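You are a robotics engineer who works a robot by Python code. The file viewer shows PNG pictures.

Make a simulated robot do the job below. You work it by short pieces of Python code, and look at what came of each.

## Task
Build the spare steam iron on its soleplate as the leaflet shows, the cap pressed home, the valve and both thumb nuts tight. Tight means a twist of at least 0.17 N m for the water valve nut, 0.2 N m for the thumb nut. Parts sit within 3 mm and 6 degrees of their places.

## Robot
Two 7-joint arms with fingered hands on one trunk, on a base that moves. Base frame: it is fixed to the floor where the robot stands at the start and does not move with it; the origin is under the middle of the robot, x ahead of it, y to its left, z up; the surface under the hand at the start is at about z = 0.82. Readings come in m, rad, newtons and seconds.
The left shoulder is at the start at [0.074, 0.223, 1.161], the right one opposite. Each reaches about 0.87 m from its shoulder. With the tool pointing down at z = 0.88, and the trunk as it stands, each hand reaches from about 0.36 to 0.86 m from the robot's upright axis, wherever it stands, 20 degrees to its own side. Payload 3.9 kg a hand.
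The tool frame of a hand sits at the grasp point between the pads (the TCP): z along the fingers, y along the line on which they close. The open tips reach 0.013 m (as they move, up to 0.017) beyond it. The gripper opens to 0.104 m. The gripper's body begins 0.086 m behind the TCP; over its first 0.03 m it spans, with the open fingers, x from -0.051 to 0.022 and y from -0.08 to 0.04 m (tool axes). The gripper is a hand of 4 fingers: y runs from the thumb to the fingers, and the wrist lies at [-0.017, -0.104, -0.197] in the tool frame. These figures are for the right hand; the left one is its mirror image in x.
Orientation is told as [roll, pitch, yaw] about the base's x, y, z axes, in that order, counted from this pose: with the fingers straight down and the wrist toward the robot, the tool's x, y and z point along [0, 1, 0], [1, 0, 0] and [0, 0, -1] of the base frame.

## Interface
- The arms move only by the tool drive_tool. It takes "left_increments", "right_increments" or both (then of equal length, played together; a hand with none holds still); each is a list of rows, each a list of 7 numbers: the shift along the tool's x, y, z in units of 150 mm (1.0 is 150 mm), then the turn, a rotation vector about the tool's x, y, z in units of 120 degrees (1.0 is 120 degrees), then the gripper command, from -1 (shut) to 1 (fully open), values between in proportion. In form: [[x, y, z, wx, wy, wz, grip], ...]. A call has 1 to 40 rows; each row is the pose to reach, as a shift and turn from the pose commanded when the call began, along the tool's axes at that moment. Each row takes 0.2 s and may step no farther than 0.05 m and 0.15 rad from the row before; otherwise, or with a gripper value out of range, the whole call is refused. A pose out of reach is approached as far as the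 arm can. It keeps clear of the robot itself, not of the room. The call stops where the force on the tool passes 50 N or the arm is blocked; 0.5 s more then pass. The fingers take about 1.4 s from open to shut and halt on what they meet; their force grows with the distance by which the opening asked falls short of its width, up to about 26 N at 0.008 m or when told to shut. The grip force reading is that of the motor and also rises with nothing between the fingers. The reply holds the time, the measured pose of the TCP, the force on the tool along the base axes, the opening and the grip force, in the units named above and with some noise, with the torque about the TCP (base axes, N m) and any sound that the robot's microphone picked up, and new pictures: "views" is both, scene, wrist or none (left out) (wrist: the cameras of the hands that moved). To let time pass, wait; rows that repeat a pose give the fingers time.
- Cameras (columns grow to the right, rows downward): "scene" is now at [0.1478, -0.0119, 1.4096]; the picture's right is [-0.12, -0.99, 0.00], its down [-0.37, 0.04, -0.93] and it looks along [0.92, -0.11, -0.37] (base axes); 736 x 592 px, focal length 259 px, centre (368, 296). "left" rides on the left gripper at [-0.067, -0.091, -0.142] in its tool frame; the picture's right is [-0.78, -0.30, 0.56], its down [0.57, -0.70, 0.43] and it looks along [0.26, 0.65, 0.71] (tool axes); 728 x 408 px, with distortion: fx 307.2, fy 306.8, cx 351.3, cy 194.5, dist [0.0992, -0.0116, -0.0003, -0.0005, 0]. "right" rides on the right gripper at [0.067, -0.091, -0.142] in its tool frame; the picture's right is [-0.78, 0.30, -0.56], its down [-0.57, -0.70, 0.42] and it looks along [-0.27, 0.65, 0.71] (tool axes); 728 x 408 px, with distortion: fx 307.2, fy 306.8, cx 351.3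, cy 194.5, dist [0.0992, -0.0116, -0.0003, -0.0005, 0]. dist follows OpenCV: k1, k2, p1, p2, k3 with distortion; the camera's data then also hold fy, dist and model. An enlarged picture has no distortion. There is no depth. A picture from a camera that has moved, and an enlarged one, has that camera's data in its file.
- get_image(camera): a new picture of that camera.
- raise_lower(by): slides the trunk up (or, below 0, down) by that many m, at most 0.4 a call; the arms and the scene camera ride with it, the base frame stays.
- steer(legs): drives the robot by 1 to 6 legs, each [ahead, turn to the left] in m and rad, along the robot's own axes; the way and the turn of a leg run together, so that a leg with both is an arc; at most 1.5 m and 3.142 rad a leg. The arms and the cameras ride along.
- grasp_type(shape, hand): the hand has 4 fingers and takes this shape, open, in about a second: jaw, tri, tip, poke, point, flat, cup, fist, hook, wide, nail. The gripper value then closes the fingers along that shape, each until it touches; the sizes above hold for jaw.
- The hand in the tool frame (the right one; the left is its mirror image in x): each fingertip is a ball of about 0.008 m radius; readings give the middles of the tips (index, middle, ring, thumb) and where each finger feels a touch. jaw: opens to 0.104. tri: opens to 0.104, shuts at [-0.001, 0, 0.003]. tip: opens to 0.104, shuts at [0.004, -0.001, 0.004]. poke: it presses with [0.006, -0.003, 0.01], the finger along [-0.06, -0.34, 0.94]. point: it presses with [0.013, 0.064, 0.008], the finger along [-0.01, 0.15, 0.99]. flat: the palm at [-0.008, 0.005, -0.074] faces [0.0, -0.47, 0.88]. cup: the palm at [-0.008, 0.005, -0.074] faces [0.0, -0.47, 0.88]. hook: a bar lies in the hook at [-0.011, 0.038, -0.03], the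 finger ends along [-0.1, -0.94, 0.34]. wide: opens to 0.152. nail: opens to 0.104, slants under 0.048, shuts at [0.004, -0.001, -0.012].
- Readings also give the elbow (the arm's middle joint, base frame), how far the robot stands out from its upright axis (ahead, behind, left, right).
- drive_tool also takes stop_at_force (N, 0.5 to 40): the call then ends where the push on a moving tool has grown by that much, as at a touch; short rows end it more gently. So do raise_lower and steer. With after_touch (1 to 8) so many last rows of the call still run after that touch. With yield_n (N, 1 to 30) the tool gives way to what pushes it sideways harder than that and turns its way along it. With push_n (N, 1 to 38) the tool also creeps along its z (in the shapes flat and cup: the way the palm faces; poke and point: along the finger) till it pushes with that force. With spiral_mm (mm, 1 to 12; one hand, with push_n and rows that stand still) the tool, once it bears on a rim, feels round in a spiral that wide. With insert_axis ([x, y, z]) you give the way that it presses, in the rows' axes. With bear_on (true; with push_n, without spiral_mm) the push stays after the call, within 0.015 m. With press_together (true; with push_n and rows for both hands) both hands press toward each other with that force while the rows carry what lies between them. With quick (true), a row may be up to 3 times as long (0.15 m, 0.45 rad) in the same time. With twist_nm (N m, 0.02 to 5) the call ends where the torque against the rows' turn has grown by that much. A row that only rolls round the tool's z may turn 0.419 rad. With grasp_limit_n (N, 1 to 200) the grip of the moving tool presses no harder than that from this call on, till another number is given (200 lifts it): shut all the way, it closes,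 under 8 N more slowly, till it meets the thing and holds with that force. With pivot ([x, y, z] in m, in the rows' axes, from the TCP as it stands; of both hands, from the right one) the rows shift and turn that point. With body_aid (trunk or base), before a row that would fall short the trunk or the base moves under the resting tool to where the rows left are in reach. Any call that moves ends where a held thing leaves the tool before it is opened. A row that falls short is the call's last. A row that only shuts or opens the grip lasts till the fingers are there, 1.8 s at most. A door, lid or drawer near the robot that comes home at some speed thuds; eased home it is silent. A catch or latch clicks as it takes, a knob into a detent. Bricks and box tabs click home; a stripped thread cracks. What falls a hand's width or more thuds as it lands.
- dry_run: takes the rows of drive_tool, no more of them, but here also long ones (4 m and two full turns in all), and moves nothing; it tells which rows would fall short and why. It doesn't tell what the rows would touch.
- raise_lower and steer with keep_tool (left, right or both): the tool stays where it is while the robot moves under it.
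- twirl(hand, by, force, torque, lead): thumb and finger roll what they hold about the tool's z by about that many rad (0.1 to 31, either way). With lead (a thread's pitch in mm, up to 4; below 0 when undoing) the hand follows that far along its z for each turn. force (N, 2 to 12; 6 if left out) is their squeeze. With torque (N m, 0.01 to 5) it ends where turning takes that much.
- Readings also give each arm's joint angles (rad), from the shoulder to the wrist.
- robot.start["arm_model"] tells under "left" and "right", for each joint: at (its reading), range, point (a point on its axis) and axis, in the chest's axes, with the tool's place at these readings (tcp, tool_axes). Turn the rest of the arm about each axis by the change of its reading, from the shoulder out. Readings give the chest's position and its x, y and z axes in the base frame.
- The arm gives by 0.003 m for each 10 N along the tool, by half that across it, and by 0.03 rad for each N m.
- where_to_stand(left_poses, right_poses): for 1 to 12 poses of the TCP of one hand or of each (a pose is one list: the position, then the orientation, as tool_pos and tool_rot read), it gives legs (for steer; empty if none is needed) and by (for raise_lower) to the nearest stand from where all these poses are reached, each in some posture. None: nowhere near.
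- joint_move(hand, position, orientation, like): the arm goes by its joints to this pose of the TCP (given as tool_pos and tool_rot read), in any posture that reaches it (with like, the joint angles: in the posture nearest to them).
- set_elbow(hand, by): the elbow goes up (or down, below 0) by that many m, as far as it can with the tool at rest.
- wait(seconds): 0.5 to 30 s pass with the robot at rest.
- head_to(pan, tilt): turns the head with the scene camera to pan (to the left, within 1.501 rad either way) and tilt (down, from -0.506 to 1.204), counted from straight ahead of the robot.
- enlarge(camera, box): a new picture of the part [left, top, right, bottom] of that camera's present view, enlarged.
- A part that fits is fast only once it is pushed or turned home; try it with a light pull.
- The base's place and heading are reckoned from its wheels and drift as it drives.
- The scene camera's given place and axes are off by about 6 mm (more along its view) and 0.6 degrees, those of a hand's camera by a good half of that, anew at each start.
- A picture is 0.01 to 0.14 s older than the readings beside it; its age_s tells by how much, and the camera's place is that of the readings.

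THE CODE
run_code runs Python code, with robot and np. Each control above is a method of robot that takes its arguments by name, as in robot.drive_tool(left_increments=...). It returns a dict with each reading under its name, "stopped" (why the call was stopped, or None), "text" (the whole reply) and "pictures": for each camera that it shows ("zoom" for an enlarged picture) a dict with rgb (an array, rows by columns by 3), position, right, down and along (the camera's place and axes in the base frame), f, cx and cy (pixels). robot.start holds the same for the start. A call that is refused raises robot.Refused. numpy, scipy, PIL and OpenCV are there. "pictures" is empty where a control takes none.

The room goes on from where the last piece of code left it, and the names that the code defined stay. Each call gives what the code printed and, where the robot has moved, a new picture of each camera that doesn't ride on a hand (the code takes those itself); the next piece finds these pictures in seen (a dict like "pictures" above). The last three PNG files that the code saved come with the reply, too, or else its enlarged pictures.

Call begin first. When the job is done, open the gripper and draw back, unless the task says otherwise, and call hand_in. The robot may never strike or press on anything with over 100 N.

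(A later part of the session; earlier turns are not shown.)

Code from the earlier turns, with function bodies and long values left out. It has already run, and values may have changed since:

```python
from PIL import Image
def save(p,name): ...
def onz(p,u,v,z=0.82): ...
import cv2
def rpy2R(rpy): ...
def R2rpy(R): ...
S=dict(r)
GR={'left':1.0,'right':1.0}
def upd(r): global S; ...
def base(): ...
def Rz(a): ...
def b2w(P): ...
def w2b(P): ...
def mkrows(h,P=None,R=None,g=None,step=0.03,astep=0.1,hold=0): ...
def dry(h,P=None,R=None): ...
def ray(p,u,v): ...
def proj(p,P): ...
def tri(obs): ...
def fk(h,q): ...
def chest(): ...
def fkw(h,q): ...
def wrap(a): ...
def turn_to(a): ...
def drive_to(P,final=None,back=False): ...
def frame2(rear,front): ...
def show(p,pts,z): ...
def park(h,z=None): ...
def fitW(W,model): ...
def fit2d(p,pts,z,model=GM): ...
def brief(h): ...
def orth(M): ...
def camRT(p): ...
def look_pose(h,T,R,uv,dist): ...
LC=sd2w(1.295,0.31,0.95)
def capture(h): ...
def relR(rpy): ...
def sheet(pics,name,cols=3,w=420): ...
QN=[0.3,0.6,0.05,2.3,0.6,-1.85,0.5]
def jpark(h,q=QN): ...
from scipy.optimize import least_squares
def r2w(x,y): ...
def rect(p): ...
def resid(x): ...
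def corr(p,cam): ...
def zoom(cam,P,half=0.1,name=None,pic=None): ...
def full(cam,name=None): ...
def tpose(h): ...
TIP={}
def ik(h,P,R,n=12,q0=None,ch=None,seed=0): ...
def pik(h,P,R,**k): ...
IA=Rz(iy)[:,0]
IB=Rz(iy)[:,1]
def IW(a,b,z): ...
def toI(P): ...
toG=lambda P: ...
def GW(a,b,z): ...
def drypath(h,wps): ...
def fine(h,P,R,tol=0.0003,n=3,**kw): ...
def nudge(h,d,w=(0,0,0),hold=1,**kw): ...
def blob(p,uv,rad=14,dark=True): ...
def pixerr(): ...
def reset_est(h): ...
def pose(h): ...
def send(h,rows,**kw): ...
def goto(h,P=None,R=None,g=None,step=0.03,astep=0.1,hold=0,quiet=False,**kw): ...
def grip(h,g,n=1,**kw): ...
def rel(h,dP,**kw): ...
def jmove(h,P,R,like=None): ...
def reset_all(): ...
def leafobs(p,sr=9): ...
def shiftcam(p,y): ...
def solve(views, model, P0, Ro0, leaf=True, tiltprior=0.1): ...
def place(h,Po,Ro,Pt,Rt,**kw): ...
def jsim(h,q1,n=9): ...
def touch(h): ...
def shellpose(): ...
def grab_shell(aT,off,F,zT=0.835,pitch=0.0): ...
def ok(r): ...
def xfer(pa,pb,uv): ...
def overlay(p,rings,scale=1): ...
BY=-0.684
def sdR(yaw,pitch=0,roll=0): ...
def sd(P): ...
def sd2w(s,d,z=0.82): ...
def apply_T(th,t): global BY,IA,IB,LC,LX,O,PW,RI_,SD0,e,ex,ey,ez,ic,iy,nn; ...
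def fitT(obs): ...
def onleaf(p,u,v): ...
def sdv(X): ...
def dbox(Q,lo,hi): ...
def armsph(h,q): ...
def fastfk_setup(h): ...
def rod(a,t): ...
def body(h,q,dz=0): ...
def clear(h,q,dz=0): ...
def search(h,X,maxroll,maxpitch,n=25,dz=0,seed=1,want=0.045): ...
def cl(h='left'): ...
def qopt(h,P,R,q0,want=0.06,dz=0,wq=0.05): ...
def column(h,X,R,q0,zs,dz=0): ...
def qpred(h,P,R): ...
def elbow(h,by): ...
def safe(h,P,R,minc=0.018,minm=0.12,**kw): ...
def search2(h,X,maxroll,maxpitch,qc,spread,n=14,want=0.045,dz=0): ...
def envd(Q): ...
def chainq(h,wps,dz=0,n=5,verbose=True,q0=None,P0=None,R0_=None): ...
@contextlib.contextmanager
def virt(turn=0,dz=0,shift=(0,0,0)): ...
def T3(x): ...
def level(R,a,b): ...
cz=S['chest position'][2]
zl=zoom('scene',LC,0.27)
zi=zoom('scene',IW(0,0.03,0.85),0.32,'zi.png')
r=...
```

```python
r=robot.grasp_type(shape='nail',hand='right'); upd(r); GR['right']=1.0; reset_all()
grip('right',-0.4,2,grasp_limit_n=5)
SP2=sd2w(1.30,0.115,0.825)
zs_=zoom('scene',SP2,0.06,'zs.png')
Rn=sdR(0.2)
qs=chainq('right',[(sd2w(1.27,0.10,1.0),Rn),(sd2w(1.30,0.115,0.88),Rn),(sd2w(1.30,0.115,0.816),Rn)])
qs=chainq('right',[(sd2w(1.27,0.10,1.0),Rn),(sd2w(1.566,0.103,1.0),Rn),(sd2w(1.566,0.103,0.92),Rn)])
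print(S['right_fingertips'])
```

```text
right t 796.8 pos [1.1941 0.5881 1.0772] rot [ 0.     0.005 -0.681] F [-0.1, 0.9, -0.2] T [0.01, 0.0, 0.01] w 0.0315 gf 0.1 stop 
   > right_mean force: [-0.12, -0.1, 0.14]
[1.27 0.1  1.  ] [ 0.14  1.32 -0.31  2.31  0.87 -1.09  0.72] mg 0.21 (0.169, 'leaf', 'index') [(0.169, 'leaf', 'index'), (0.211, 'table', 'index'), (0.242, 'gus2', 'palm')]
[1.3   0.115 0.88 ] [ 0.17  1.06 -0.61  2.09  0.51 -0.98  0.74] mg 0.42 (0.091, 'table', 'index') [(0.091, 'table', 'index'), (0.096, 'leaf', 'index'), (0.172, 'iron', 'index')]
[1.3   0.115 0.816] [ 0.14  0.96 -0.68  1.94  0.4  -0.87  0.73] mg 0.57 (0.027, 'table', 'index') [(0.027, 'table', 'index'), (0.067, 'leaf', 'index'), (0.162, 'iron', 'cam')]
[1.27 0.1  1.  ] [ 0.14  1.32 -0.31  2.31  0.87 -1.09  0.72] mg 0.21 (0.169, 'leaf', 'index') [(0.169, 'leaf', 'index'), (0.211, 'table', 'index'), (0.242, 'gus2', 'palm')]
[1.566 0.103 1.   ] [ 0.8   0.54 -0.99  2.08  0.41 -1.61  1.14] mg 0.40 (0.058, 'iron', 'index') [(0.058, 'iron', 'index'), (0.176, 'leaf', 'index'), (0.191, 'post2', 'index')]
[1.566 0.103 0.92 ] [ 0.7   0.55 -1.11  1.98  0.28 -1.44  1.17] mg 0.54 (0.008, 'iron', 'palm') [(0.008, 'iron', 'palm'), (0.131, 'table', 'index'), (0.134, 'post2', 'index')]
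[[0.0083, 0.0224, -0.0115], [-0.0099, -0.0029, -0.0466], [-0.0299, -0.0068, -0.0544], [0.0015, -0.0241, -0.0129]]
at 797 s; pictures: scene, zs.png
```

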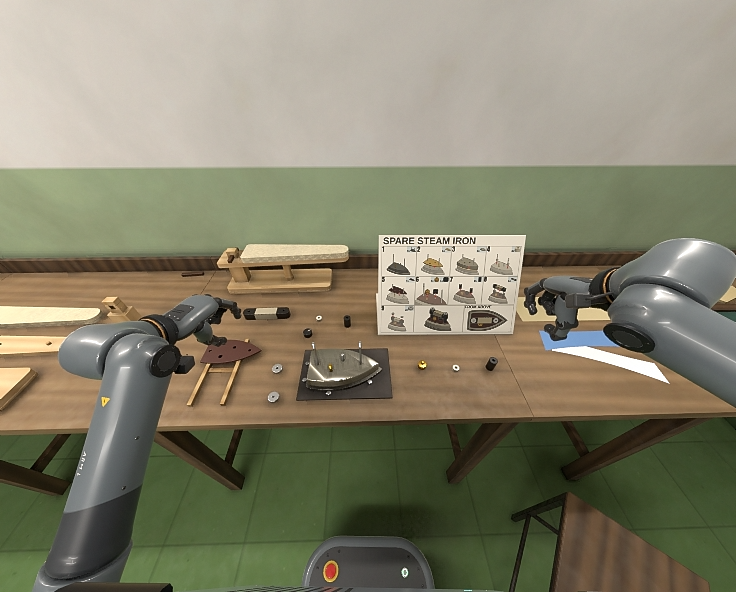

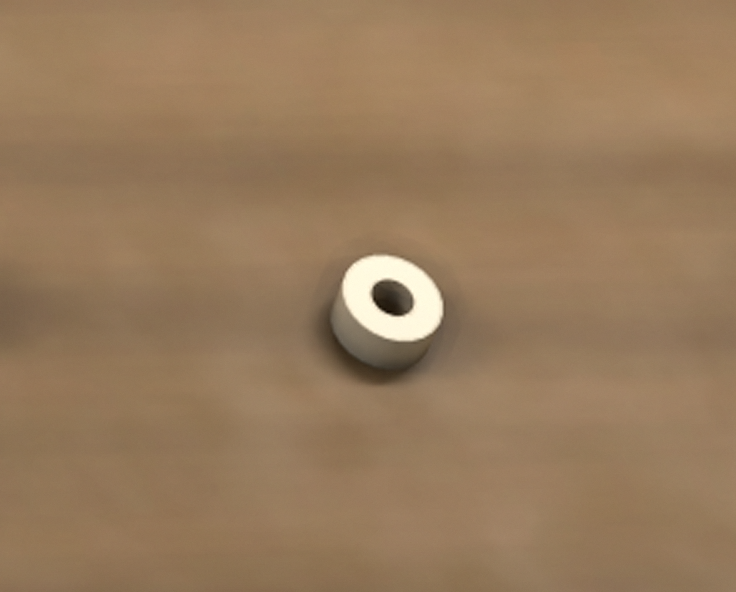

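```python
SP2=onz(zs_,392.5,297.5,0.83)
ok(safe('right',sd2w(1.27,0.10,1.0),Rn,step=0.03))
ok(safe('right',np.r_[SP2[:2],0.86]-Rn@np.array([0.0045,-0.001,0]),Rn,step=0.03))
za=zoom('right',SP2,0.035,'za.png'); print(proj(za,SP2))
```

```text
q [ 0.14  1.37 -0.34  2.32  0.87 -1.05  0.75] elbow [ 1.039 -0.289  1.183] tcp [1.27  0.099 0.999] [(0.17, 'leaf', 'index'), (0.209, 'table', 'index'), (0.245, 'gus2', 'palm')]
   q [ 0.19  1.05 -0.66  2.04  0.49 -0.93  0.75] elbow [ 1.08  -0.276  1.093] tcp [1.3   0.12  0.861] [(0.071, 'table', 'index'), (0.082, 'leaf', 'index'), (0.169, 'iron', 'index')]
[362.93687938 209.07183697]
at 800 s; pictures: scene, za.png
```

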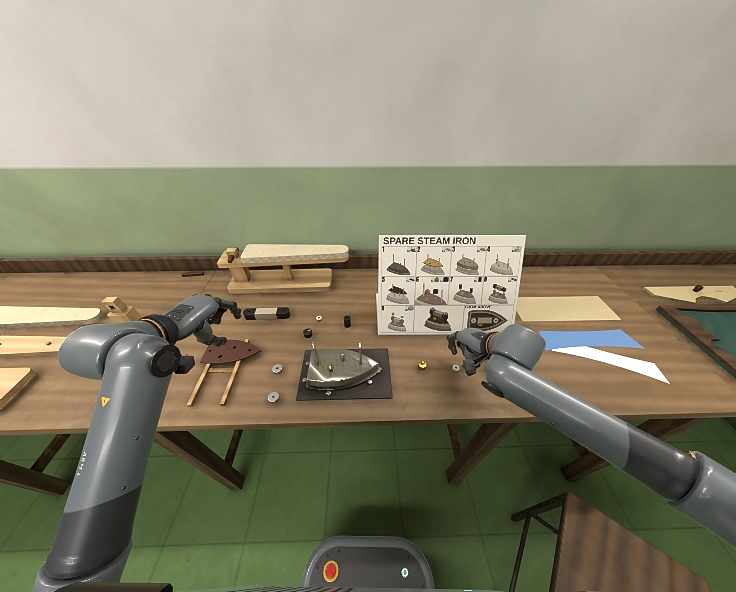

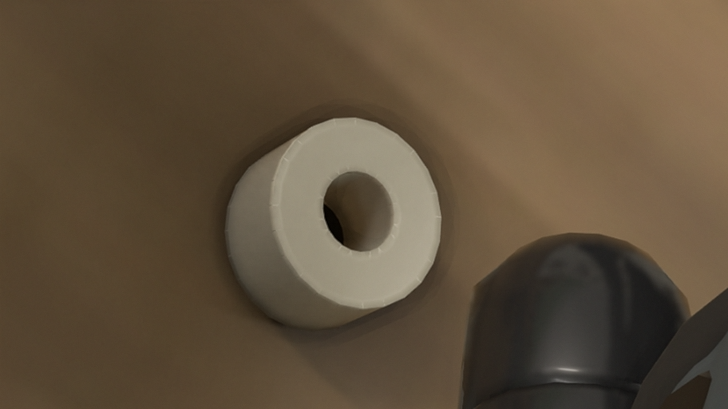

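```python
X=tri([(zs_,392.5,297.5),(za,358,211)]); print(X); SP2=X[0]
def nailpick(h,X,R,mid):
    Pp_=np.r_[X[:2],0]-R@mid; Pp_[2]=0.835
    ok(goto(h,Pp_,R,step=0.01,quiet=True))
    Pp_[2]=0.810
    r=goto(h,Pp_,R,step=0.003,stop_at_force=3)
    return r
nailpick('right',SP2,Rn,np.array([0.0047,-0.0009,0]))
za=zoom('right',SP2,0.035,'za0.png')
grip('right',-1,10,grasp_limit_n=5,push_n=3)
reset_est('right')
rel('right',[0,0,0.03],step=0.008)
P,R=pose('right'); za=zoom('right',P+R@np.array([0.004,0,-0.012]),0.035,'za.png')
```

```text
(array([1.29323679, 0.63013721, 0.83278206]), [0.0002, 0.0002])
right t 803.0 pos [1.2915 0.6257 0.8159] rot [-0.001  0.001 -0.486] F [0.1, 0.5, 1.2] T [0.0, -0.04, 0.03] w 0.0311 gf 0.0 stop stopped in row 9 (right hand): the force on the tool changed by as much as was asked; the 
   > right_touch: [[0.0118, 0.0179, -0.0035], -, -, -]
right t 806.6 pos [1.2911 0.6252 0.816 ] rot [-0.001  0.001 -0.486] F [-0.5, 0.3, 3.2] T [0.01, 0.0, 0.0] w 0.0122 gf 4.4 stop 
   > right_mean force: [-0.25, -0.57, 2.98]
   > right_touch: [[0.0059, 0.0068, -0.0091], -, -, [0.0014, -0.0117, -0.0124]]
right t 807.8 pos [1.2918 0.6262 0.8448] rot [-0.001  0.003 -0.486] F [0.1, 0.5, 0.0] T [0.02, -0.03, -0.02] w 0.0116 gf 4.7 stop 
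   > right_touch: [[0.0056, 0.0054, -0.0112], -, -, [0.0021, -0.0113, -0.0138]]
at 808 s; pictures: scene, za0.png, za.png
```

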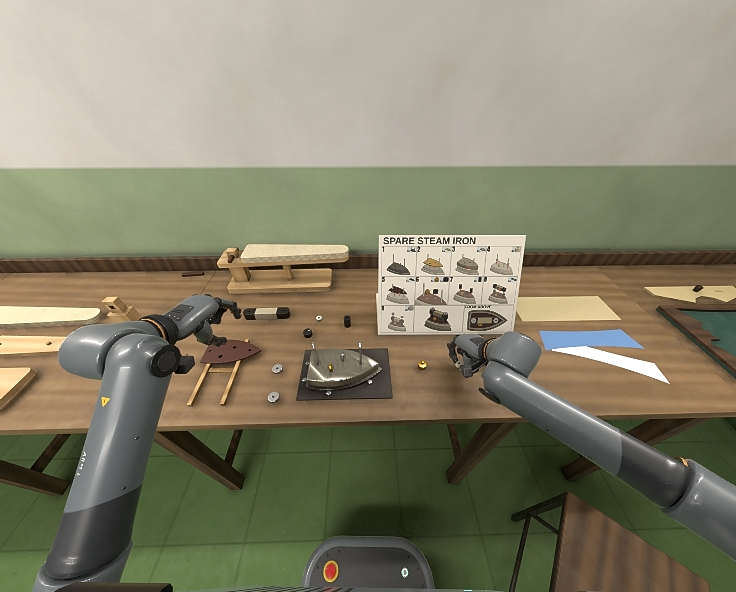

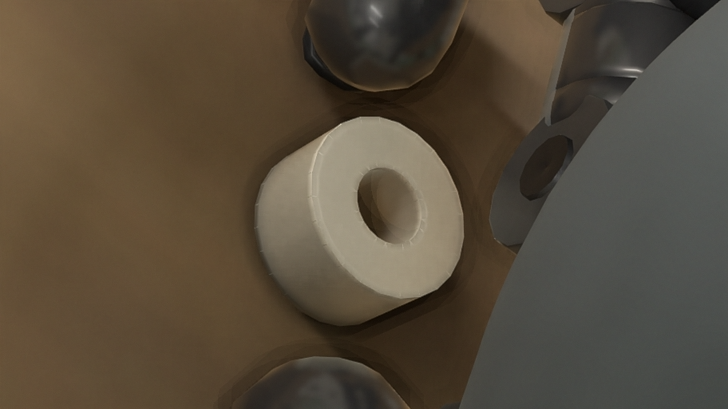

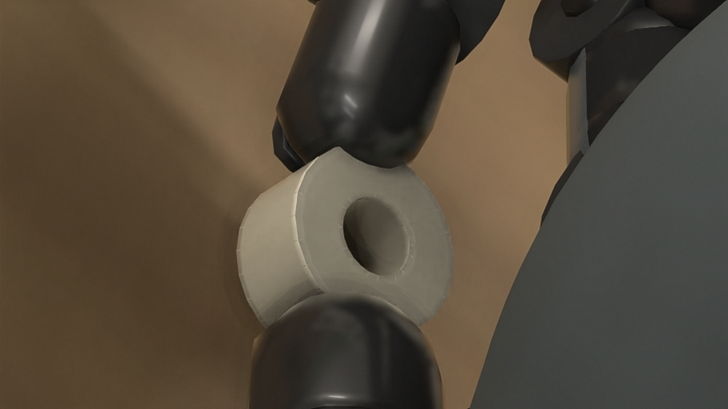

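```python
def rayof(p,u,v):
    d=np.array(p['along'])+np.array(p['right'])*(u-p['cx'])/p['f']+np.array(p['down'])*(v-p['cy'])/p['f']
    return np.array(p['position']),d/np.linalg.norm(d)
def basis(n):
    a=np.cross(n,[0,1,0] if abs(n[1])<0.9 else [1,0,0]); a/=np.linalg.norm(a); return a,np.cross(n,a)
TH=np.linspace(0,2*np.pi,721)
def circ(C,n,h,r):
    a,b=basis(n); return C+n*h+r*(np.outer(np.cos(TH),a)+np.outer(np.sin(TH),b))
def projs(p,X):
    D=X-np.array(p['position']); z=D@np.array(p['along'])
    return np.c_[p['cx']+p['f']*(D@np.array(p['right']))/z,p['cy']+p['f']*(D@np.array(p['down']))/z]
def cylfit(obs,C0,n0=(0,0,1),dims=None,free=(),prior=None,nprior=None,verbose=True):
    """obs: (pic,kind,h,r,[uv..]); kind 'c' circle,'s' side,'p' axis point. h,r numbers or names in dims"""
    dims=dict(dims or {}); n0=np.array(n0,float); a0,b0=basis(n0)
    def unpack(x):
        n=n0+a0*x[3]+b0*x[4]; n/=np.linalg.norm(n); d=dict(dims); d.update({k:dims[k]+x[5+i]*1e-3 for i,k in enumerate(free)})
        return np.array(C0)+x[:3]*1e-3,n,d
    def f(x):
        C,n,d=unpack(x); out=[]
        for p,kind,h,r,uvs in obs:
            h=d.get(h,h); r=d.get(r,r)
            for u,v in uvs:
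                o,dr=rayof(p,u,v)
                if kind=='s':
                    m=np.cross(dr,n); m/=np.linalg.norm(m); out.append((abs((C-o)@m)-r)*1e3)
                elif kind=='p':
                    a,b=basis(dr); out+= [((C+n*h-o)@a)*1e3,((C+n*h-o)@b)*1e3]
                else:
                    X=circ(C,n,h,r)-o; E=X-np.outer(X@dr,dr); i=np.argmin((E**2).sum(1))%720
                    t=E[(i+1)%720]-E[(i-1)%720]; nrm=np.cross(t,dr); nrm/=np.linalg.norm(nrm); out.append(E[i]@nrm*1e3)
        if prior is not None: out+=list(x[:3]*0.15/np.array(prior))
        if nprior is not None: out+=list(x[3:5]*0.15/nprior)
        return np.array(out)
    s=least_squares(f,np.zeros(5+len(free)),loss='soft_l1',f_scale=0.3,diff_step=None,x_scale=[1,1,1,.05,.05]+[1]*len(free))
    C,n,d=unpack(s.x)
    if verbose: print('cyl C',C.round(4),'n',n.round(3),'tilt %.1f'%np.degrees(np.arccos(abs(n[2]))),{k:round(d[k]*1e3,2) for k in free},'rms %.2f'%np.sqrt(np.mean(s.fun**2)))
    return C,n,d
def drawcyl(p,C,n,circles,name,extra=()):
    im=np.ascontiguousarray(p['rgb']).copy()
    for h,r in circles:
        for u,v in projs(p,circ(C,n,h,r))[::12]: cv2.circle(im,(int(round(u)),int(round(v))),1,(255,0,0),-1)
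    for X in extra:
        u,v=proj(p,X); cv2.drawMarker(im,(int(round(u)),int(round(v))),(0,255,0),cv2.MARKER_CROSS,12,1)
    Image.fromarray(im).save(name)
P,R=pose('right')
ob=[(za,'c',0,'R',[(296,212),(306,172),(299,250),(320,288),(433,196),(450,232),(453,262),(444,298),(412,170)]),
    (za,'c',0,'r',[(343,226),(352,204),(366,197),(388,205),(404,228),(408,250),(400,270),(386,275),(364,268),(348,248)]),
    (za,'c','H','R',[(237,250),(241,222),(242,285),(258,318)]),(za,'s',0,'R',[(280,180),(300,167)])]
Cs,ns,dm_=cylfit(ob,P+R@np.array([0.004,-0.003,-0.017]),dims={'R':0.009,'r':0.0038,'H':-0.012},free=('R','r','H'),prior=(2,2,1))
print(R.T@(Cs-P),R.T@ns); drawcyl(za,Cs,ns,[(0,dm_['R']),(0,dm_['r']),(dm_['H'],dm_['R'])],'o.png')
```

```text
cyl C [1.289  0.6326 0.8619] n [ 0.023 -0.012  1.   ] tilt 1.5 {'R': np.float64(8.68), 'r': np.float64(3.6), 'H': np.float64(-9.51)} rms 0.06
[ 0.00492172 -0.00539248 -0.01652618] [-0.00109331  0.02425222 -0.99970527]
at 808 s; pictures: o.png
```

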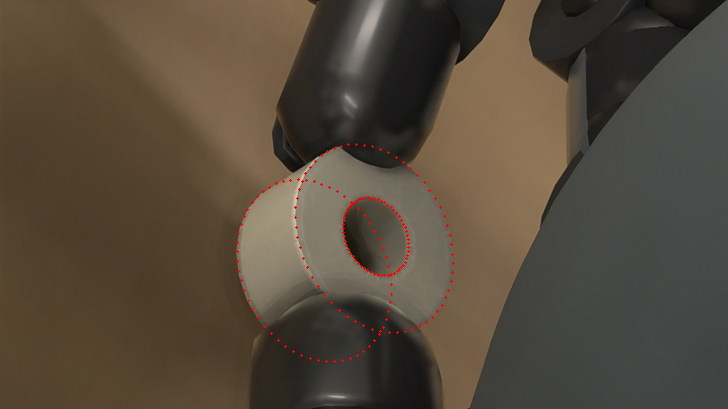

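```python
Robs=relR([0,-0.4,-1.4]); Pobs=look_pose('left',IW(0,0,0.965),Robs,(530,190),0.31)
print(sd(Pobs))
qs=chainq('left',[(sd2w(1.88,0.12,1.08),relR([0,-0.4,-0.8])),(Pobs,Robs)])
off=R.T@(Cs-P)
Pt=TIP['f']+np.array([0,0,0.020])-Rn@off
qs2=chainq('right',[(sd2w(1.40,0.11,0.99),Rn),(Pt,Rn)])
def armgap(ql,qr):
    A=body('left',ql);B_=body('right',qr); return A,B_
A,B_=armgap(qs[-1],qs2[-1]); print([type(x) for x in A],[np.shape(x) for x in A])
```

```text
[1.729 0.205 1.074]
[1.88 0.12 1.08] [ 0.14  0.65  0.45  2.04  1.41 -1.48 -0.54] mg 0.47 (0.18, 'iron', 'index') [(0.218, 'iron', 'index'), (0.279, 'table', 'thumb'), (0.351, 'board', 'index')]
[1.729 0.205 1.074] [ 0.67  0.56  0.06  1.51  1.55 -1.65 -0.89] mg 0.36 (0.163, 'iron', 'index') [(0.164, 'iron', 'index'), (0.233, 'leaf', 'index'), (0.256, 'post2', 'index')]
[1.4  0.11 0.99] [ 0.45  0.94 -0.66  2.28  0.56 -1.39  0.89] mg 0.24 (0.084, 'table', 'index') [(0.143, 'iron', 'index'), (0.155, 'leaf', 'index'), (0.201, 'table', 'index')]
[1.562 0.111 0.961] [ 0.7   0.51 -1.    2.01  0.32 -1.53  1.09] mg 0.48 (0.03, 'iron', 'thumb') [(0.03, 'iron', 'thumb'), (0.15, 'leaf', 'index'), (0.156, 'post2', 'index')]
[<class 'numpy.ndarray'>, <class 'numpy.ndarray'>, <class 'list'>, <class 'numpy.ndarray'>, <class 'numpy.ndarray'>, <class 'list'>] [(3,), (3, 3), (7, 3), (52, 3), (52,), (52,)]
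at 808 s; pictures: none, as the robot has not moved
```

```python
def gap(ql=None,qr=None):
    ql=np.array(S['left_joint angles']) if ql is None else ql; qr=np.array(S['right_joint angles']) if qr is None else qr
    A=body('left',ql);B_=body('right',qr)
    D=np.linalg.norm(A[3][:,None]-B_[3][None],axis=2)-A[4][:,None]-B_[4][None]
    i,j=np.unravel_index(D.argmin(),D.shape); return round(D.min(),3),A[5][i],B_[5][j]
print(gap(qs[-1],qs2[-1]))
if gap(qs[-1],qs2[-1])[0]>0.02:
    ok(safe('left',sd2w(1.88,0.12,1.08),relR([0,-0.4,-0.8]),step=0.03,astep=0.1)); ok(safe('left',Pobs,Robs,step=0.03,astep=0.1))
    ok(safe('right',sd2w(1.40,0.11,0.99),Rn,step=0.025)); ok(safe('right',Pt+[0,0,0.02],Rn,step=0.025)); ok(safe('right',Pt,Rn,step=0.01,stop_at_force=3))
    T_=TIP['f']+[0,0,0.008]
    za=zoom('right',T_,0.04,'za.png'); zb=zoom('left',T_,0.04,'zb.png'); print(proj(za,TIP['f']),proj(zb,TIP['f']))
```

```text
(np.float64(0.131), 'index', 'palm')
   q [ 0.12  0.7   0.44  2.04  1.45 -1.45 -0.55] elbow [ 1.955 -0.281  1.033] tcp [1.881 0.12  1.08 ] [(0.219, 'iron', 'index'), (0.279, 'table', 'thumb'), (0.351, 'board', 'index')]
   q [ 0.67  0.62  0.01  1.52  1.61 -1.61 -0.89] elbow [ 1.905 -0.135  1.087] tcp [1.729 0.206 1.075] [(0.164, 'iron', 'index'), (0.233, 'leaf', 'index'), (0.257, 'post2', 'index')]
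   q [ 0.44  0.94 -0.66  2.28  0.56 -1.39  0.89] elbow [ 1.106 -0.209  1.093] tcp [1.4  0.11 0.99] [(0.143, 'iron', 'index'), (0.156, 'leaf', 'index'), (0.201, 'table', 'index')]
   q [ 0.73  0.52 -0.98  2.05  0.34 -1.57  1.09] elbow [ 1.221 -0.127  1.067] tcp [1.562 0.11  0.981] [(0.044, 'iron', 'index'), (0.162, 'leaf', 'index'), (0.173, 'post2', 'index')]
   q [ 0.7   0.52 -1.    2.02  0.31 -1.52  1.1 ] elbow [ 1.222 -0.131  1.062] tcp [1.562 0.111 0.961] [(0.03, 'iron', 'thumb'), (0.151, 'leaf', 'index'), (0.156, 'post2', 'index')]
[328.77993607 228.92071656] [402.87263878 299.97987513]
at 817 s; pictures: scene, za.png, zb.png
```

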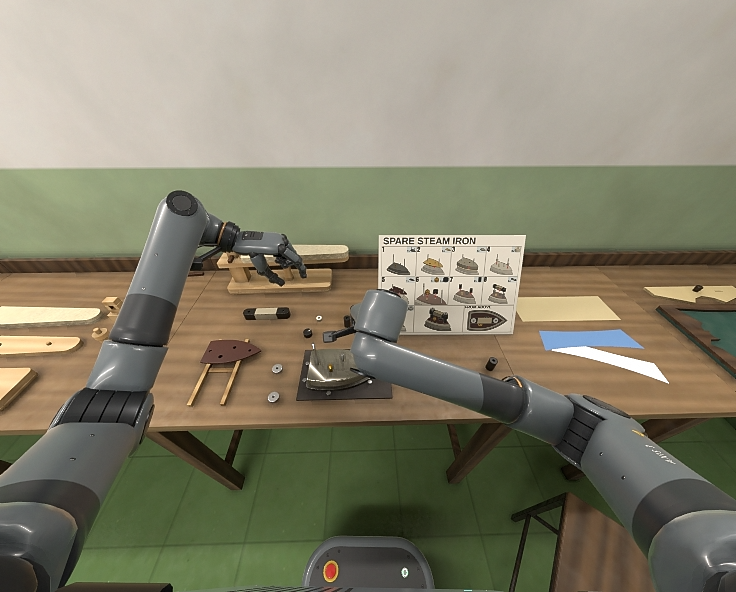

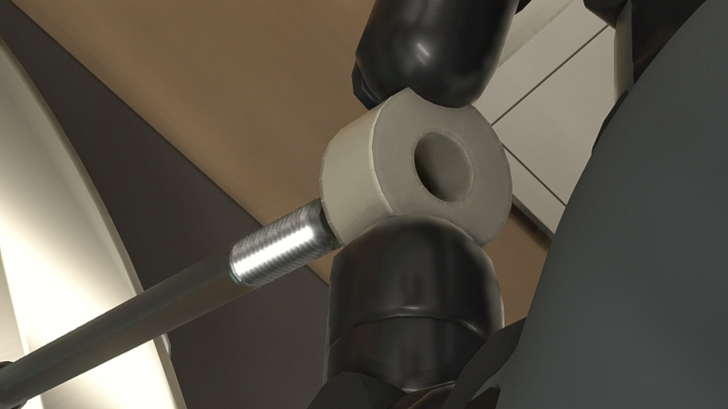

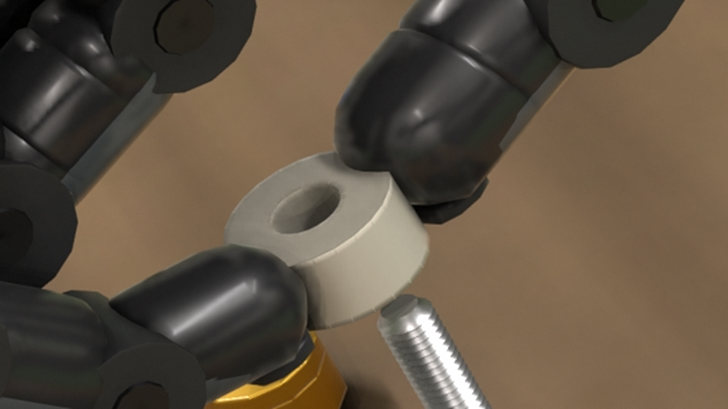

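```python
def studfit(obs,k,r=0.003):
    return cylfit(obs,TIP[k],dims={'r':r},free=('r',),nprior=0.003,prior=(20,20,20))
Ct,nt,_=studfit([(za,'s',0,'r',[(233,248),(317,200),(247,287),(337,246)]),(zb,'s',0,'r',[(379,327),(432,407),(436,311),(489,407)]),(zb,'p',0,0,[(400,306)])],'f')
P,R=pose('right')
ob=[(za,'p',0,0,[(444,166)]),(zb,'p',0,0,[(306,209)]),
    (za,'c',0,'R',[(371,150),(380,110),(376,185),(392,213),(495,135),(511,172),(510,207),(495,238)]),
    (za,'c','H','R',[(320,180),(326,150),(325,213)]),
    (zb,'c',0,'R',[(226,236),(250,195),(295,162),(330,152),(390,175),(384,206),(345,243),(300,264)]),
    (zb,'c','H','R',[(428,250),(400,293),(350,322),(315,330)])]
Cs,ns,dm_=cylfit(ob,P+R@off,dims={'R':0.009,'H':-0.010},free=('R','H'))
print('tip vs model',((Ct-TIP['f'])*1e3).round(1),'spacer bottom - tip',((Cs+ns*dm_['H']-Ct)*1e3).round(2))
drawcyl(zb,Cs,ns,[(0,dm_['R']),(dm_['H'],dm_['R'])],'o.png',[Ct])
```

```text
cyl C [1.4495 0.8399 0.9577] n [ 0.    -0.001  1.   ] tilt 0.0 {'r': np.float64(2.62)} rms 0.14
cyl C [1.4509 0.8359 0.9737] n [0.031 0.012 0.999] tilt 1.9 {'R': np.float64(8.99), 'H': np.float64(-9.89)} rms 0.34
tip vs model [ 0.7  0.1 -0.2] spacer bottom - tip [ 1.12 -4.18  6.12]
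at 817 s; pictures: o.png
```

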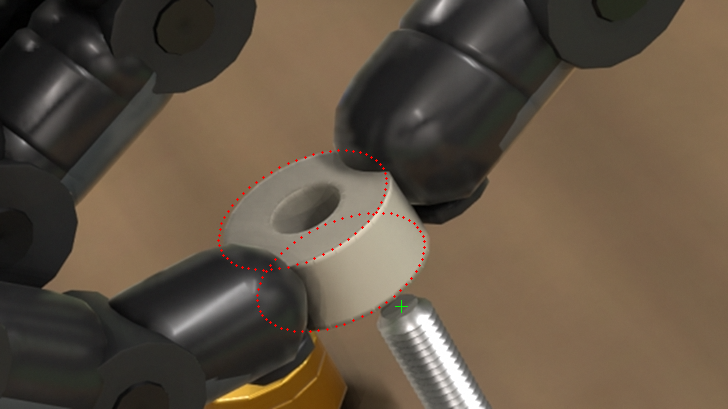

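```python
d_=Ct-(Cs+ns*dm_['H']); 
off=R.T@(Cs-P); nS=R.T@ns
rel('right',[d_[0],d_[1],-0.002],quiet=True)
T_=TIP['f']+[0,0,0.008]
za=zoom('right',T_,0.04,'za.png'); zb=zoom('left',T_,0.04,'zb.png')
```

```text
at 817 s; pictures: scene, za.png, zb.png
```

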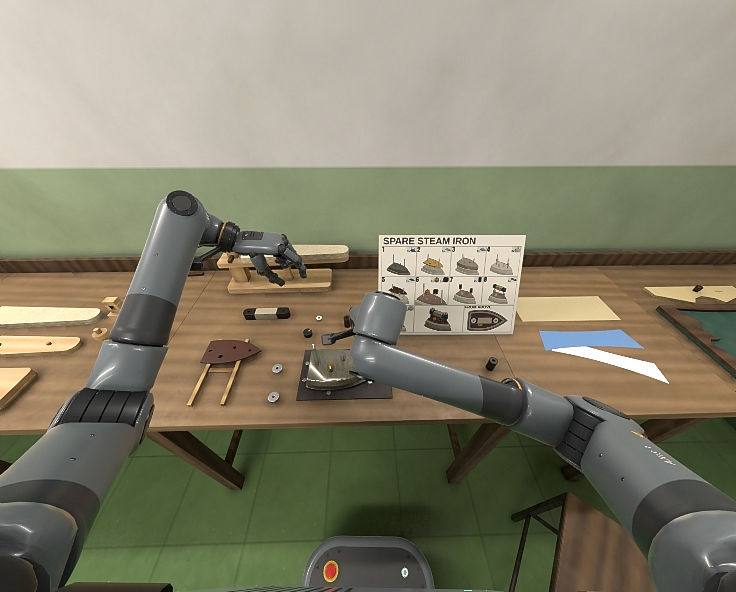

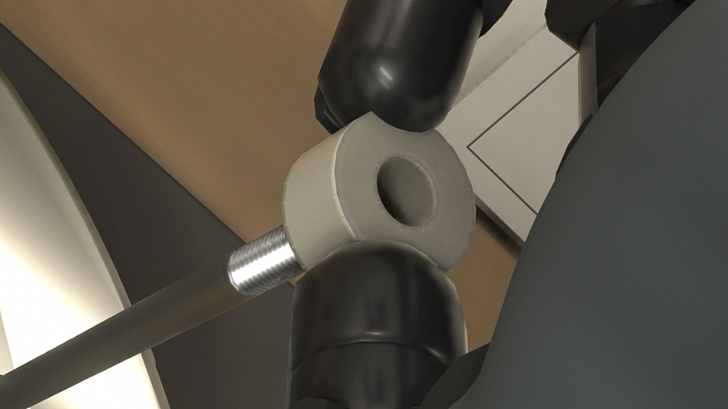

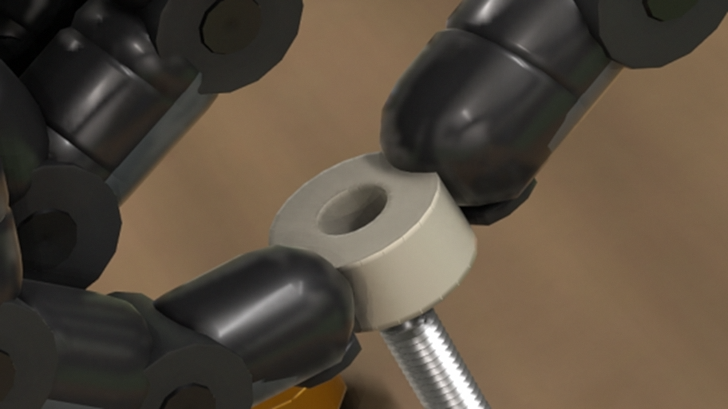

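```python
def lateral(views,Xref):
    """views: (pic, stud side pts [..], part axis uv). returns part - stud (xy) using vertical stud"""
    A_=[];b_=[]
    for p,sides,uv in views:
        o=np.array(p['position']); hdir=Xref[:2]-o[:2]; dist=np.linalg.norm(hdir); hdir/=dist; m=np.array([-hdir[1],hdir[0]])
        def lat(u,v):
            _,dr=rayof(p,u,v); return (dr[:2]@m)/(dr[:2]@hdir)*dist
        ls=[lat(*q) for q in sides]; l0=np.mean(ls); l1=np.mean([lat(*q) for q in (uv if isinstance(uv,list) else [uv])])
        print('  stud lats',(np.array(ls)*1e3).round(2),'part',round(l1*1e3,2),'diff',round((l1-l0)*1e3,2),'dir',m.round(2))
        A_.append(m); b_.append(l1-l0)
    d=np.linalg.lstsq(np.array(A_),np.array(b_),rcond=None)[0]; print('  offset mm',(d*1e3).round(2),'(a,b)',(np.array([IA[:2]@d,IB[:2]@d])*1e3).round(2)); return d
d_=lateral([(za,[(229,254),(283,226),(244,294),(301,270)],(406,191)),(zb,[(383,335),(431,407),(436,311),(488,407)],(352,209))],TIP['f'])
```

```text
stud lats [ 2.91  2.81 -2.03 -2.45] part 0.04 diff -0.27 dir [0.9  0.44]
  stud lats [ 3.4   2.9  -2.4  -2.12] part -0.27 diff -0.71 dir [ 0.76 -0.65]
  offset mm [-0.54  0.47] (a,b) [-0.06 -0.71]
at 817 s; pictures: none, as the robot has not moved
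```

```python
r=rel('right',[0.0008,-0.0003,-0.002],quiet=True)
r=rel('right',[0,0,-0.018],step=0.003,stop_at_force=2.5)
T_=TIP['f']+[0,0,0.0]
za=zoom('right',T_,0.05,'za.png'); zb=zoom('left',T_,0.05,'zb.png')
```

```text
right t 819.6 pos [1.45   0.838  0.9373] rot [ 0.    -0.006 -0.476] F [0.4, -0.3, -0.1] T [0.02, -0.01, 0.01] w 0.0113 gf 5.2 stop 
   > right_touch: [[0.0057, 0.0056, -0.0105], -, -, [0.0014, -0.0115, -0.0131]]
at 820 s; pictures: scene, za.png, zb.png
```

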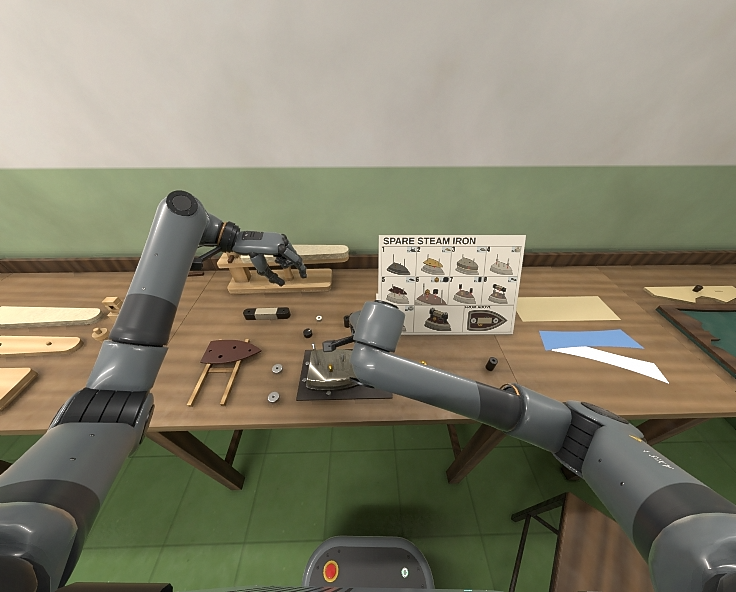

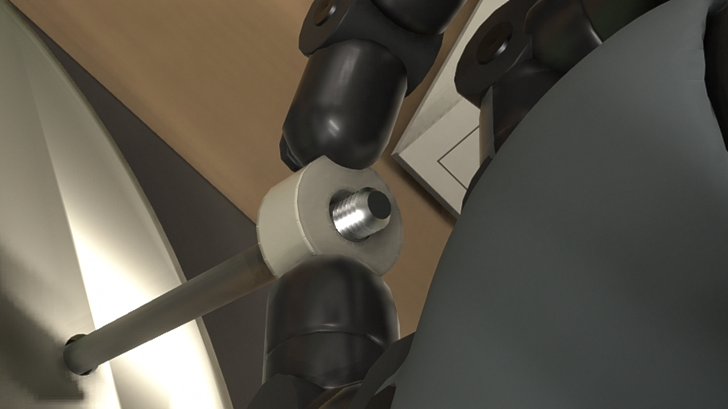

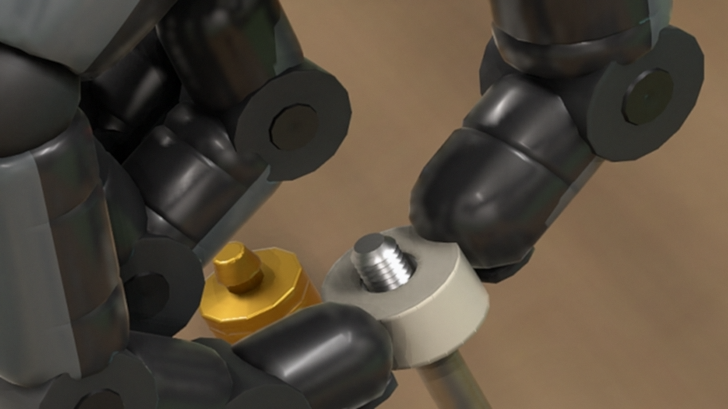

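```python
r=rel('right',[0,0,-0.045],step=0.004,stop_at_force=2.5)
zb=zoom('left',TIP['f']+[0,0,-0.04],0.08,'zb.png')
```

```text
right t 822.5 pos [1.4496 0.8366 0.8943] rot [-0.001 -0.006 -0.476] F [-0.8, 0.8, -0.5] T [-0.03, 0.03, 0.0] w 0.0113 gf 5.0 stop 
   > right_touch: [[0.006, 0.0049, -0.0111], -, -, [0.0016, -0.0111, -0.0127]]
at 823 s; pictures: scene, zb.png
```

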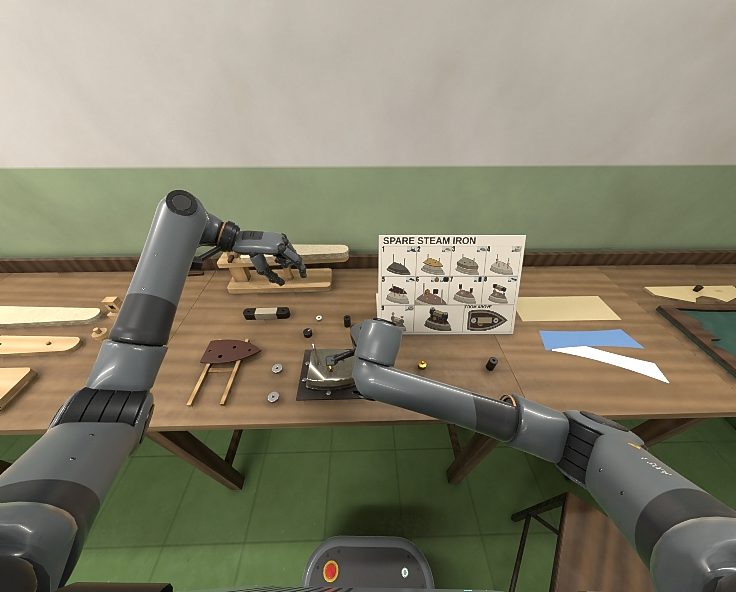

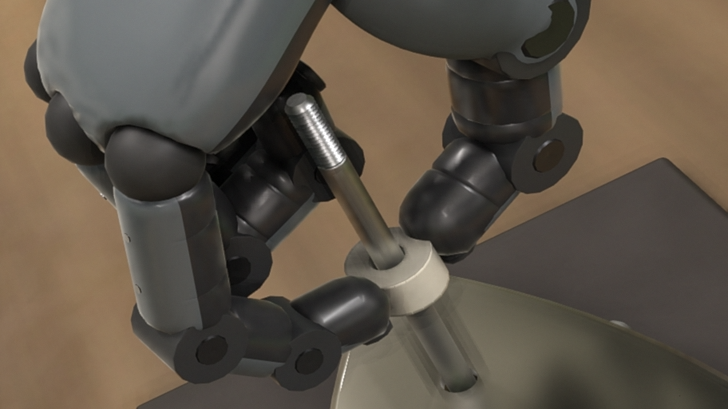

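```python
r=rel('right',[0,0,-0.007],step=0.003,stop_at_force=2.5)
r=grip('right',-0.45,2); print(r['text'][-200:])
r=rel('right',[0,0,0.11],step=0.015,stop_at_force=5)
zb=zoom('left',TIP['f']+[0,0,-0.05],0.08,'zb.png')
```

```text
right t 823.5 pos [1.451  0.836  0.8865] rot [-0.001 -0.006 -0.476] F [0.5, 0.6, -0.1] T [-0.02, 0.01, 0.03] w 0.0113 gf 4.4 stop 
   > right_touch: [[0.0058, 0.005, -0.0113], -, -, [0.0025, -0.0108, -0.0133]]
right t 824.9 pos [1.4513 0.8361 0.8866] rot [-0.001 -0.006 -0.476] F [-0.5, 1.4, -0.8] T [-0.01, -0.05, 0.01] w 0.0282 gf 0.0 stop 
   > right_mean force: [-0.12, 0.01, 0.05]
ands out: [0.664, 0.243, 0.437, 0.387]
chest position: [1.0318, 1.1458, 1.2438]
chest axes: [[0.7763, -0.6304, -0.0002], [0.6304, 0.7763, -0.0001], [0.0002, -0.0001, 1.0]]
head pan, tilt: [0.0, 0.749]
right t 829.7 pos [1.4508 0.8347 0.9967] rot [ 0.    -0.006 -0.476] F [-0.2, -1.0, -0.6] T [-0.01, -0.02, 0.01] w 0.0281 gf 0.0 stop
at 830 s; pictures: scene, zb.png
```

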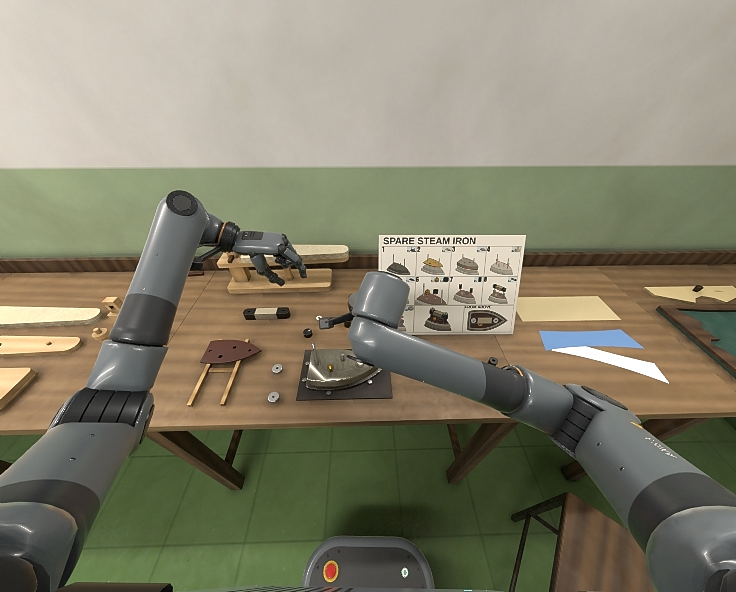

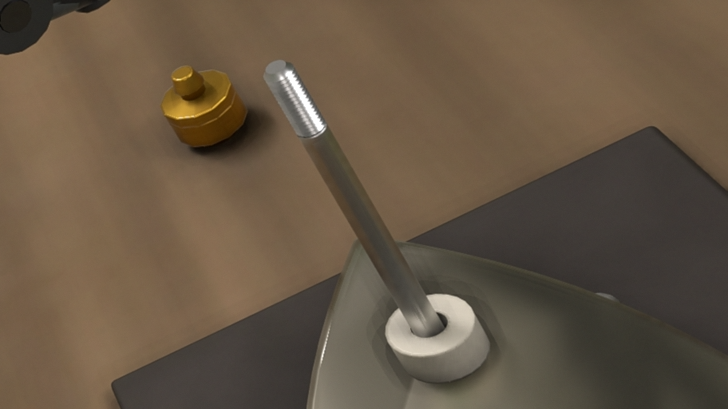

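```python
RobsR=relR([0,-0.4,1.4]); PobsR=look_pose('right',IW(-0.02,0,0.965),RobsR,(172,190),0.31); print(sd(PobsR))
qs2=chainq('right',[(sd2w(1.45,0.12,1.06),relR([0,-0.3,0.8])),(PobsR,RobsR)])
SP1=sd2w(1.70,0.30,0.832); Rn1=sdR(-1.2)
qs=chainq('left',[(sd2w(1.72,0.29,0.98),Rn1),(sd2w(1.70,0.30,0.86),Rn1),(sd2w(1.70,0.30,0.816),Rn1)])
print([gap(q,qs2[-1]) for q in qs])
qs=chainq('left',[(sd2w(1.72,0.29,0.98),Rn1),(sd2w(1.68,0.11,0.98),sdR(-0.3)),(sd2w(1.68,0.11,0.89),sdR(-0.3))])
print([gap(q,qs2[-1]) for q in qs])
```

```text
[1.533 0.205 1.073]
[1.45 0.12 1.06] [ 0.43  1.03 -0.48  2.31  0.96 -0.95  0.29] mg 0.20 (0.07, 'iron', 'index') [(0.146, 'iron', 'index'), (0.207, 'leaf', 'index'), (0.229, 'gus1', 'palm')]
[1.533 0.205 1.073] [ 0.86  0.66 -0.52  1.62  1.66 -1.13 -0.66] mg 0.88 (0.137, 'leaf', 'palm') [(0.137, 'leaf', 'palm'), (0.157, 'iron', 'thumb'), (0.16, 'gus1', 'palm')]
[1.72 0.29 0.98] [ 0.93  0.52 -0.34  1.09  1.23 -1.44 -0.85] mg 0.56 (0.138, 'board', 'palm') [(0.138, 'board', 'palm'), (0.139, 'post2', 'index'), (0.143, 'leaf', 'index')]
[1.7  0.3  0.86] [ 0.98  0.36 -0.41  0.68  1.23 -1.21 -1.1 ] mg 0.65 (0.025, 'post2', 'index') [(0.025, 'post2', 'index'), (0.071, 'table', 'index'), (0.105, 'iron', 'thumb')]
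[1.7   0.3   0.816] [ 1.11  0.32 -0.7   0.36  1.56 -1.06 -1.28] mg 0.33 (0.014, 'post2', 'index') [(0.014, 'post2', 'index'), (0.028, 'table', 'index'), (0.09, 'bbase', 'palm')]
[(np.float64(0.139), 'palm', 'index'), (np.float64(0.14), 'cross', 'index'), (np.float64(0.145), 'fore', 'index')]
[1.72 0.29 0.98] [ 0.93  0.52 -0.34  1.09  1.23 -1.44 -0.85] mg 0.56 (0.138, 'board', 'palm') [(0.138, 'board', 'palm'), (0.139, 'post2', 'index'), (0.143, 'leaf', 'index')]
[1.68 0.11 0.98] [ 0.24  0.46 -0.4   2.21  0.35 -1.57  0.41] mg 0.30 (0.043, 'iron', 'index') [(0.043, 'iron', 'index'), (0.173, 'post2', 'index'), (0.191, 'table', 'index')]
[1.68 0.11 0.89] [ 0.11  0.46 -0.48  2.08  0.24 -1.32  0.39] mg 0.43 (-0.011, 'iron', 'palm') [(-0.011, 'iron', 'palm'), (0.101, 'table', 'index'), (0.116, 'post2', 'index')]
[(np.float64(0.139), 'palm', 'index'), (np.float64(0.106), 'palm', 'index'), (np.float64(0.162), 'palm', 'index')]
at 830 s; pictures: none, as the robot has not moved
```

```python
ok(safe('right',sd2w(1.45,0.12,1.06),relR([0,-0.3,0.8]),step=0.03,astep=0.1)); ok(safe('right',PobsR,RobsR,step=0.03,astep=0.1))
CAP=sd2w(1.728,0.23,0.83)
def near(h,q,X,r=0.013):
    A=body(h,q); D=np.linalg.norm(A[3]-X,axis=1)-A[4]-r; i=D.argmin(); return round(D[i],3),A[5][i]
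for ps_ in (-0.9,-0.7,0.0,0.3,0.5):
    qs=chainq('left',[(sd2w(1.72,0.29,0.98),sdR(ps_)),(sd2w(1.70,0.30,0.816),sdR(ps_))],verbose=False); q=qs[-1]
    print(ps_,q.round(2),clear('left',q)[:3],near('left',q,CAP))
zs_=zoom('scene',sd2w(1.69,0.27,0.83),0.11,'zs.png')
```

```text
q [ 0.45  1.07 -0.52  2.32  0.95 -0.91  0.33] elbow [ 1.082 -0.216  1.124] tcp [1.451 0.12  1.059] [(0.144, 'iron', 'index'), (0.207, 'leaf', 'index'), (0.229, 'gus1', 'palm')]
   q [ 0.89  0.72 -0.58  1.62  1.73 -1.07 -0.67] elbow [ 1.179 -0.105  1.139] tcp [1.533 0.205 1.073] [(0.138, 'leaf', 'palm'), (0.158, 'iron', 'thumb'), (0.16, 'gus1', 'palm')]
-0.9 [ 0.81  0.35 -0.43  0.85  1.05 -1.01 -0.75] [(0.025, 'post2', 'index'), (0.027, 'table', 'index'), (0.068, 'iron', 'cam')] (np.float64(0.017), 'thumb')
-0.7 [ 0.73  0.36 -0.45  0.99  0.88 -0.95 -0.44] [(0.027, 'table', 'index'), (0.033, 'post2', 'index'), (0.054, 'iron', 'cam')] (np.float64(0.011), 'thumb')
0.0 [ 0.61  0.27 -0.5   1.11  0.19 -0.97  0.58] [(-0.009, 'iron', 'fore'), (0.027, 'table', 'index'), (0.05, 'post2', 'thumb')] (np.float64(0.013), 'thumb')
0.3 [ 0.64  0.21 -0.52  1.05 -0.01 -1.08  0.94] [(-0.018, 'iron', 'fore'), (0.027, 'table', 'index'), (0.037, 'post2', 'thumb')] (np.float64(0.023), 'thumb')
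0.5 [ 0.68  0.16 -0.52  0.97 -0.1  -1.16  1.15] [(-0.02, 'iron', 'fore'), (0.027, 'table', 'index'), (0.028, 'post2', 'thumb')] (np.float64(0.031), 'thumb')
at 834 s; pictures: scene, zs.png
```

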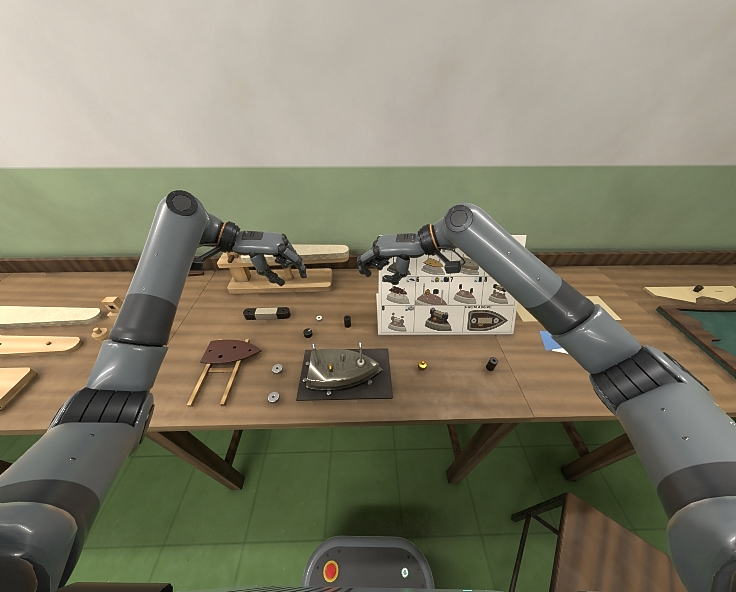

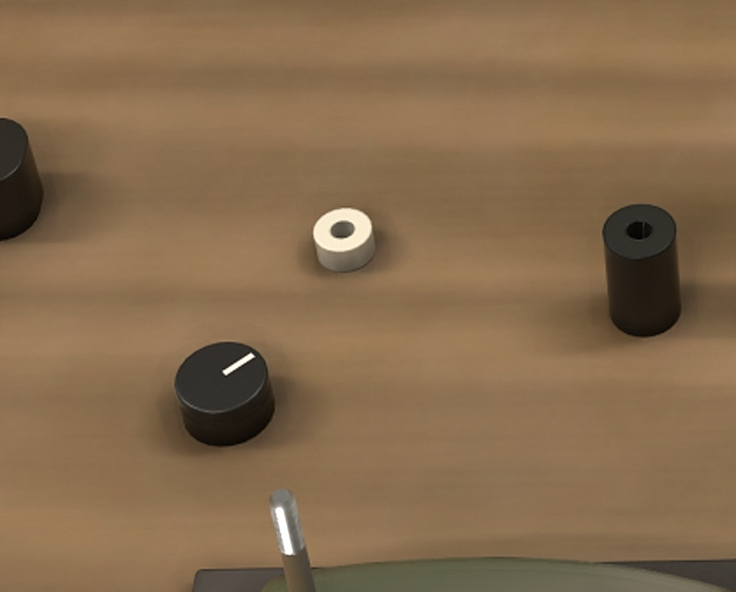

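```python
r=robot.grasp_type(shape='nail',hand='left'); upd(r); GR['left']=1.0; reset_all()
grip('left',-0.4,2,grasp_limit_n=5,quiet=True)
SP1=onz(zs_,342.5,229.5,0.832); print(sd(SP1)); Rn1=sdR(-0.9)
midL=np.array([-0.0047,-0.0009,0])
ok(safe('left',np.r_[SP1[:2],0.98]-Rn1@midL,Rn1,step=0.03))
ok(safe('left',np.r_[SP1[:2],0.865]-Rn1@midL,Rn1,step=0.02))
za=zoom('left',SP1,0.035,'za.png'); print(proj(za,SP1))
```

```text
left t 836.5 pos [1.6306 0.9025 1.074 ] rot [ 0.001 -0.397 -2.075] F [-0.4, 0.2, -1.3] T [-0.01, 0.02, -0.02] w 0.0309 gf 0.0 stop 
   > left_mean force: [-0.06, -0.01, -0.05]
[1.709 0.295 0.832]
   q [ 0.86  0.51 -0.36  1.23  1.06 -1.33 -0.5 ] elbow [ 1.859 -0.09   1.11 ] tcp [1.71 0.3  0.98] [(0.129, 'board', 'palm'), (0.132, 'leaf', 'index'), (0.138, 'post2', 'index')]
   q [ 0.79  0.42 -0.41  1.02  1.04 -1.12 -0.66] elbow [ 1.839 -0.1    1.08 ] tcp [1.711 0.299 0.865] [(0.041, 'post2', 'index'), (0.076, 'table', 'index'), (0.087, 'iron', 'cam')]
[371.29372817 226.04730884]
at 841 s; pictures: scene, za.png
```

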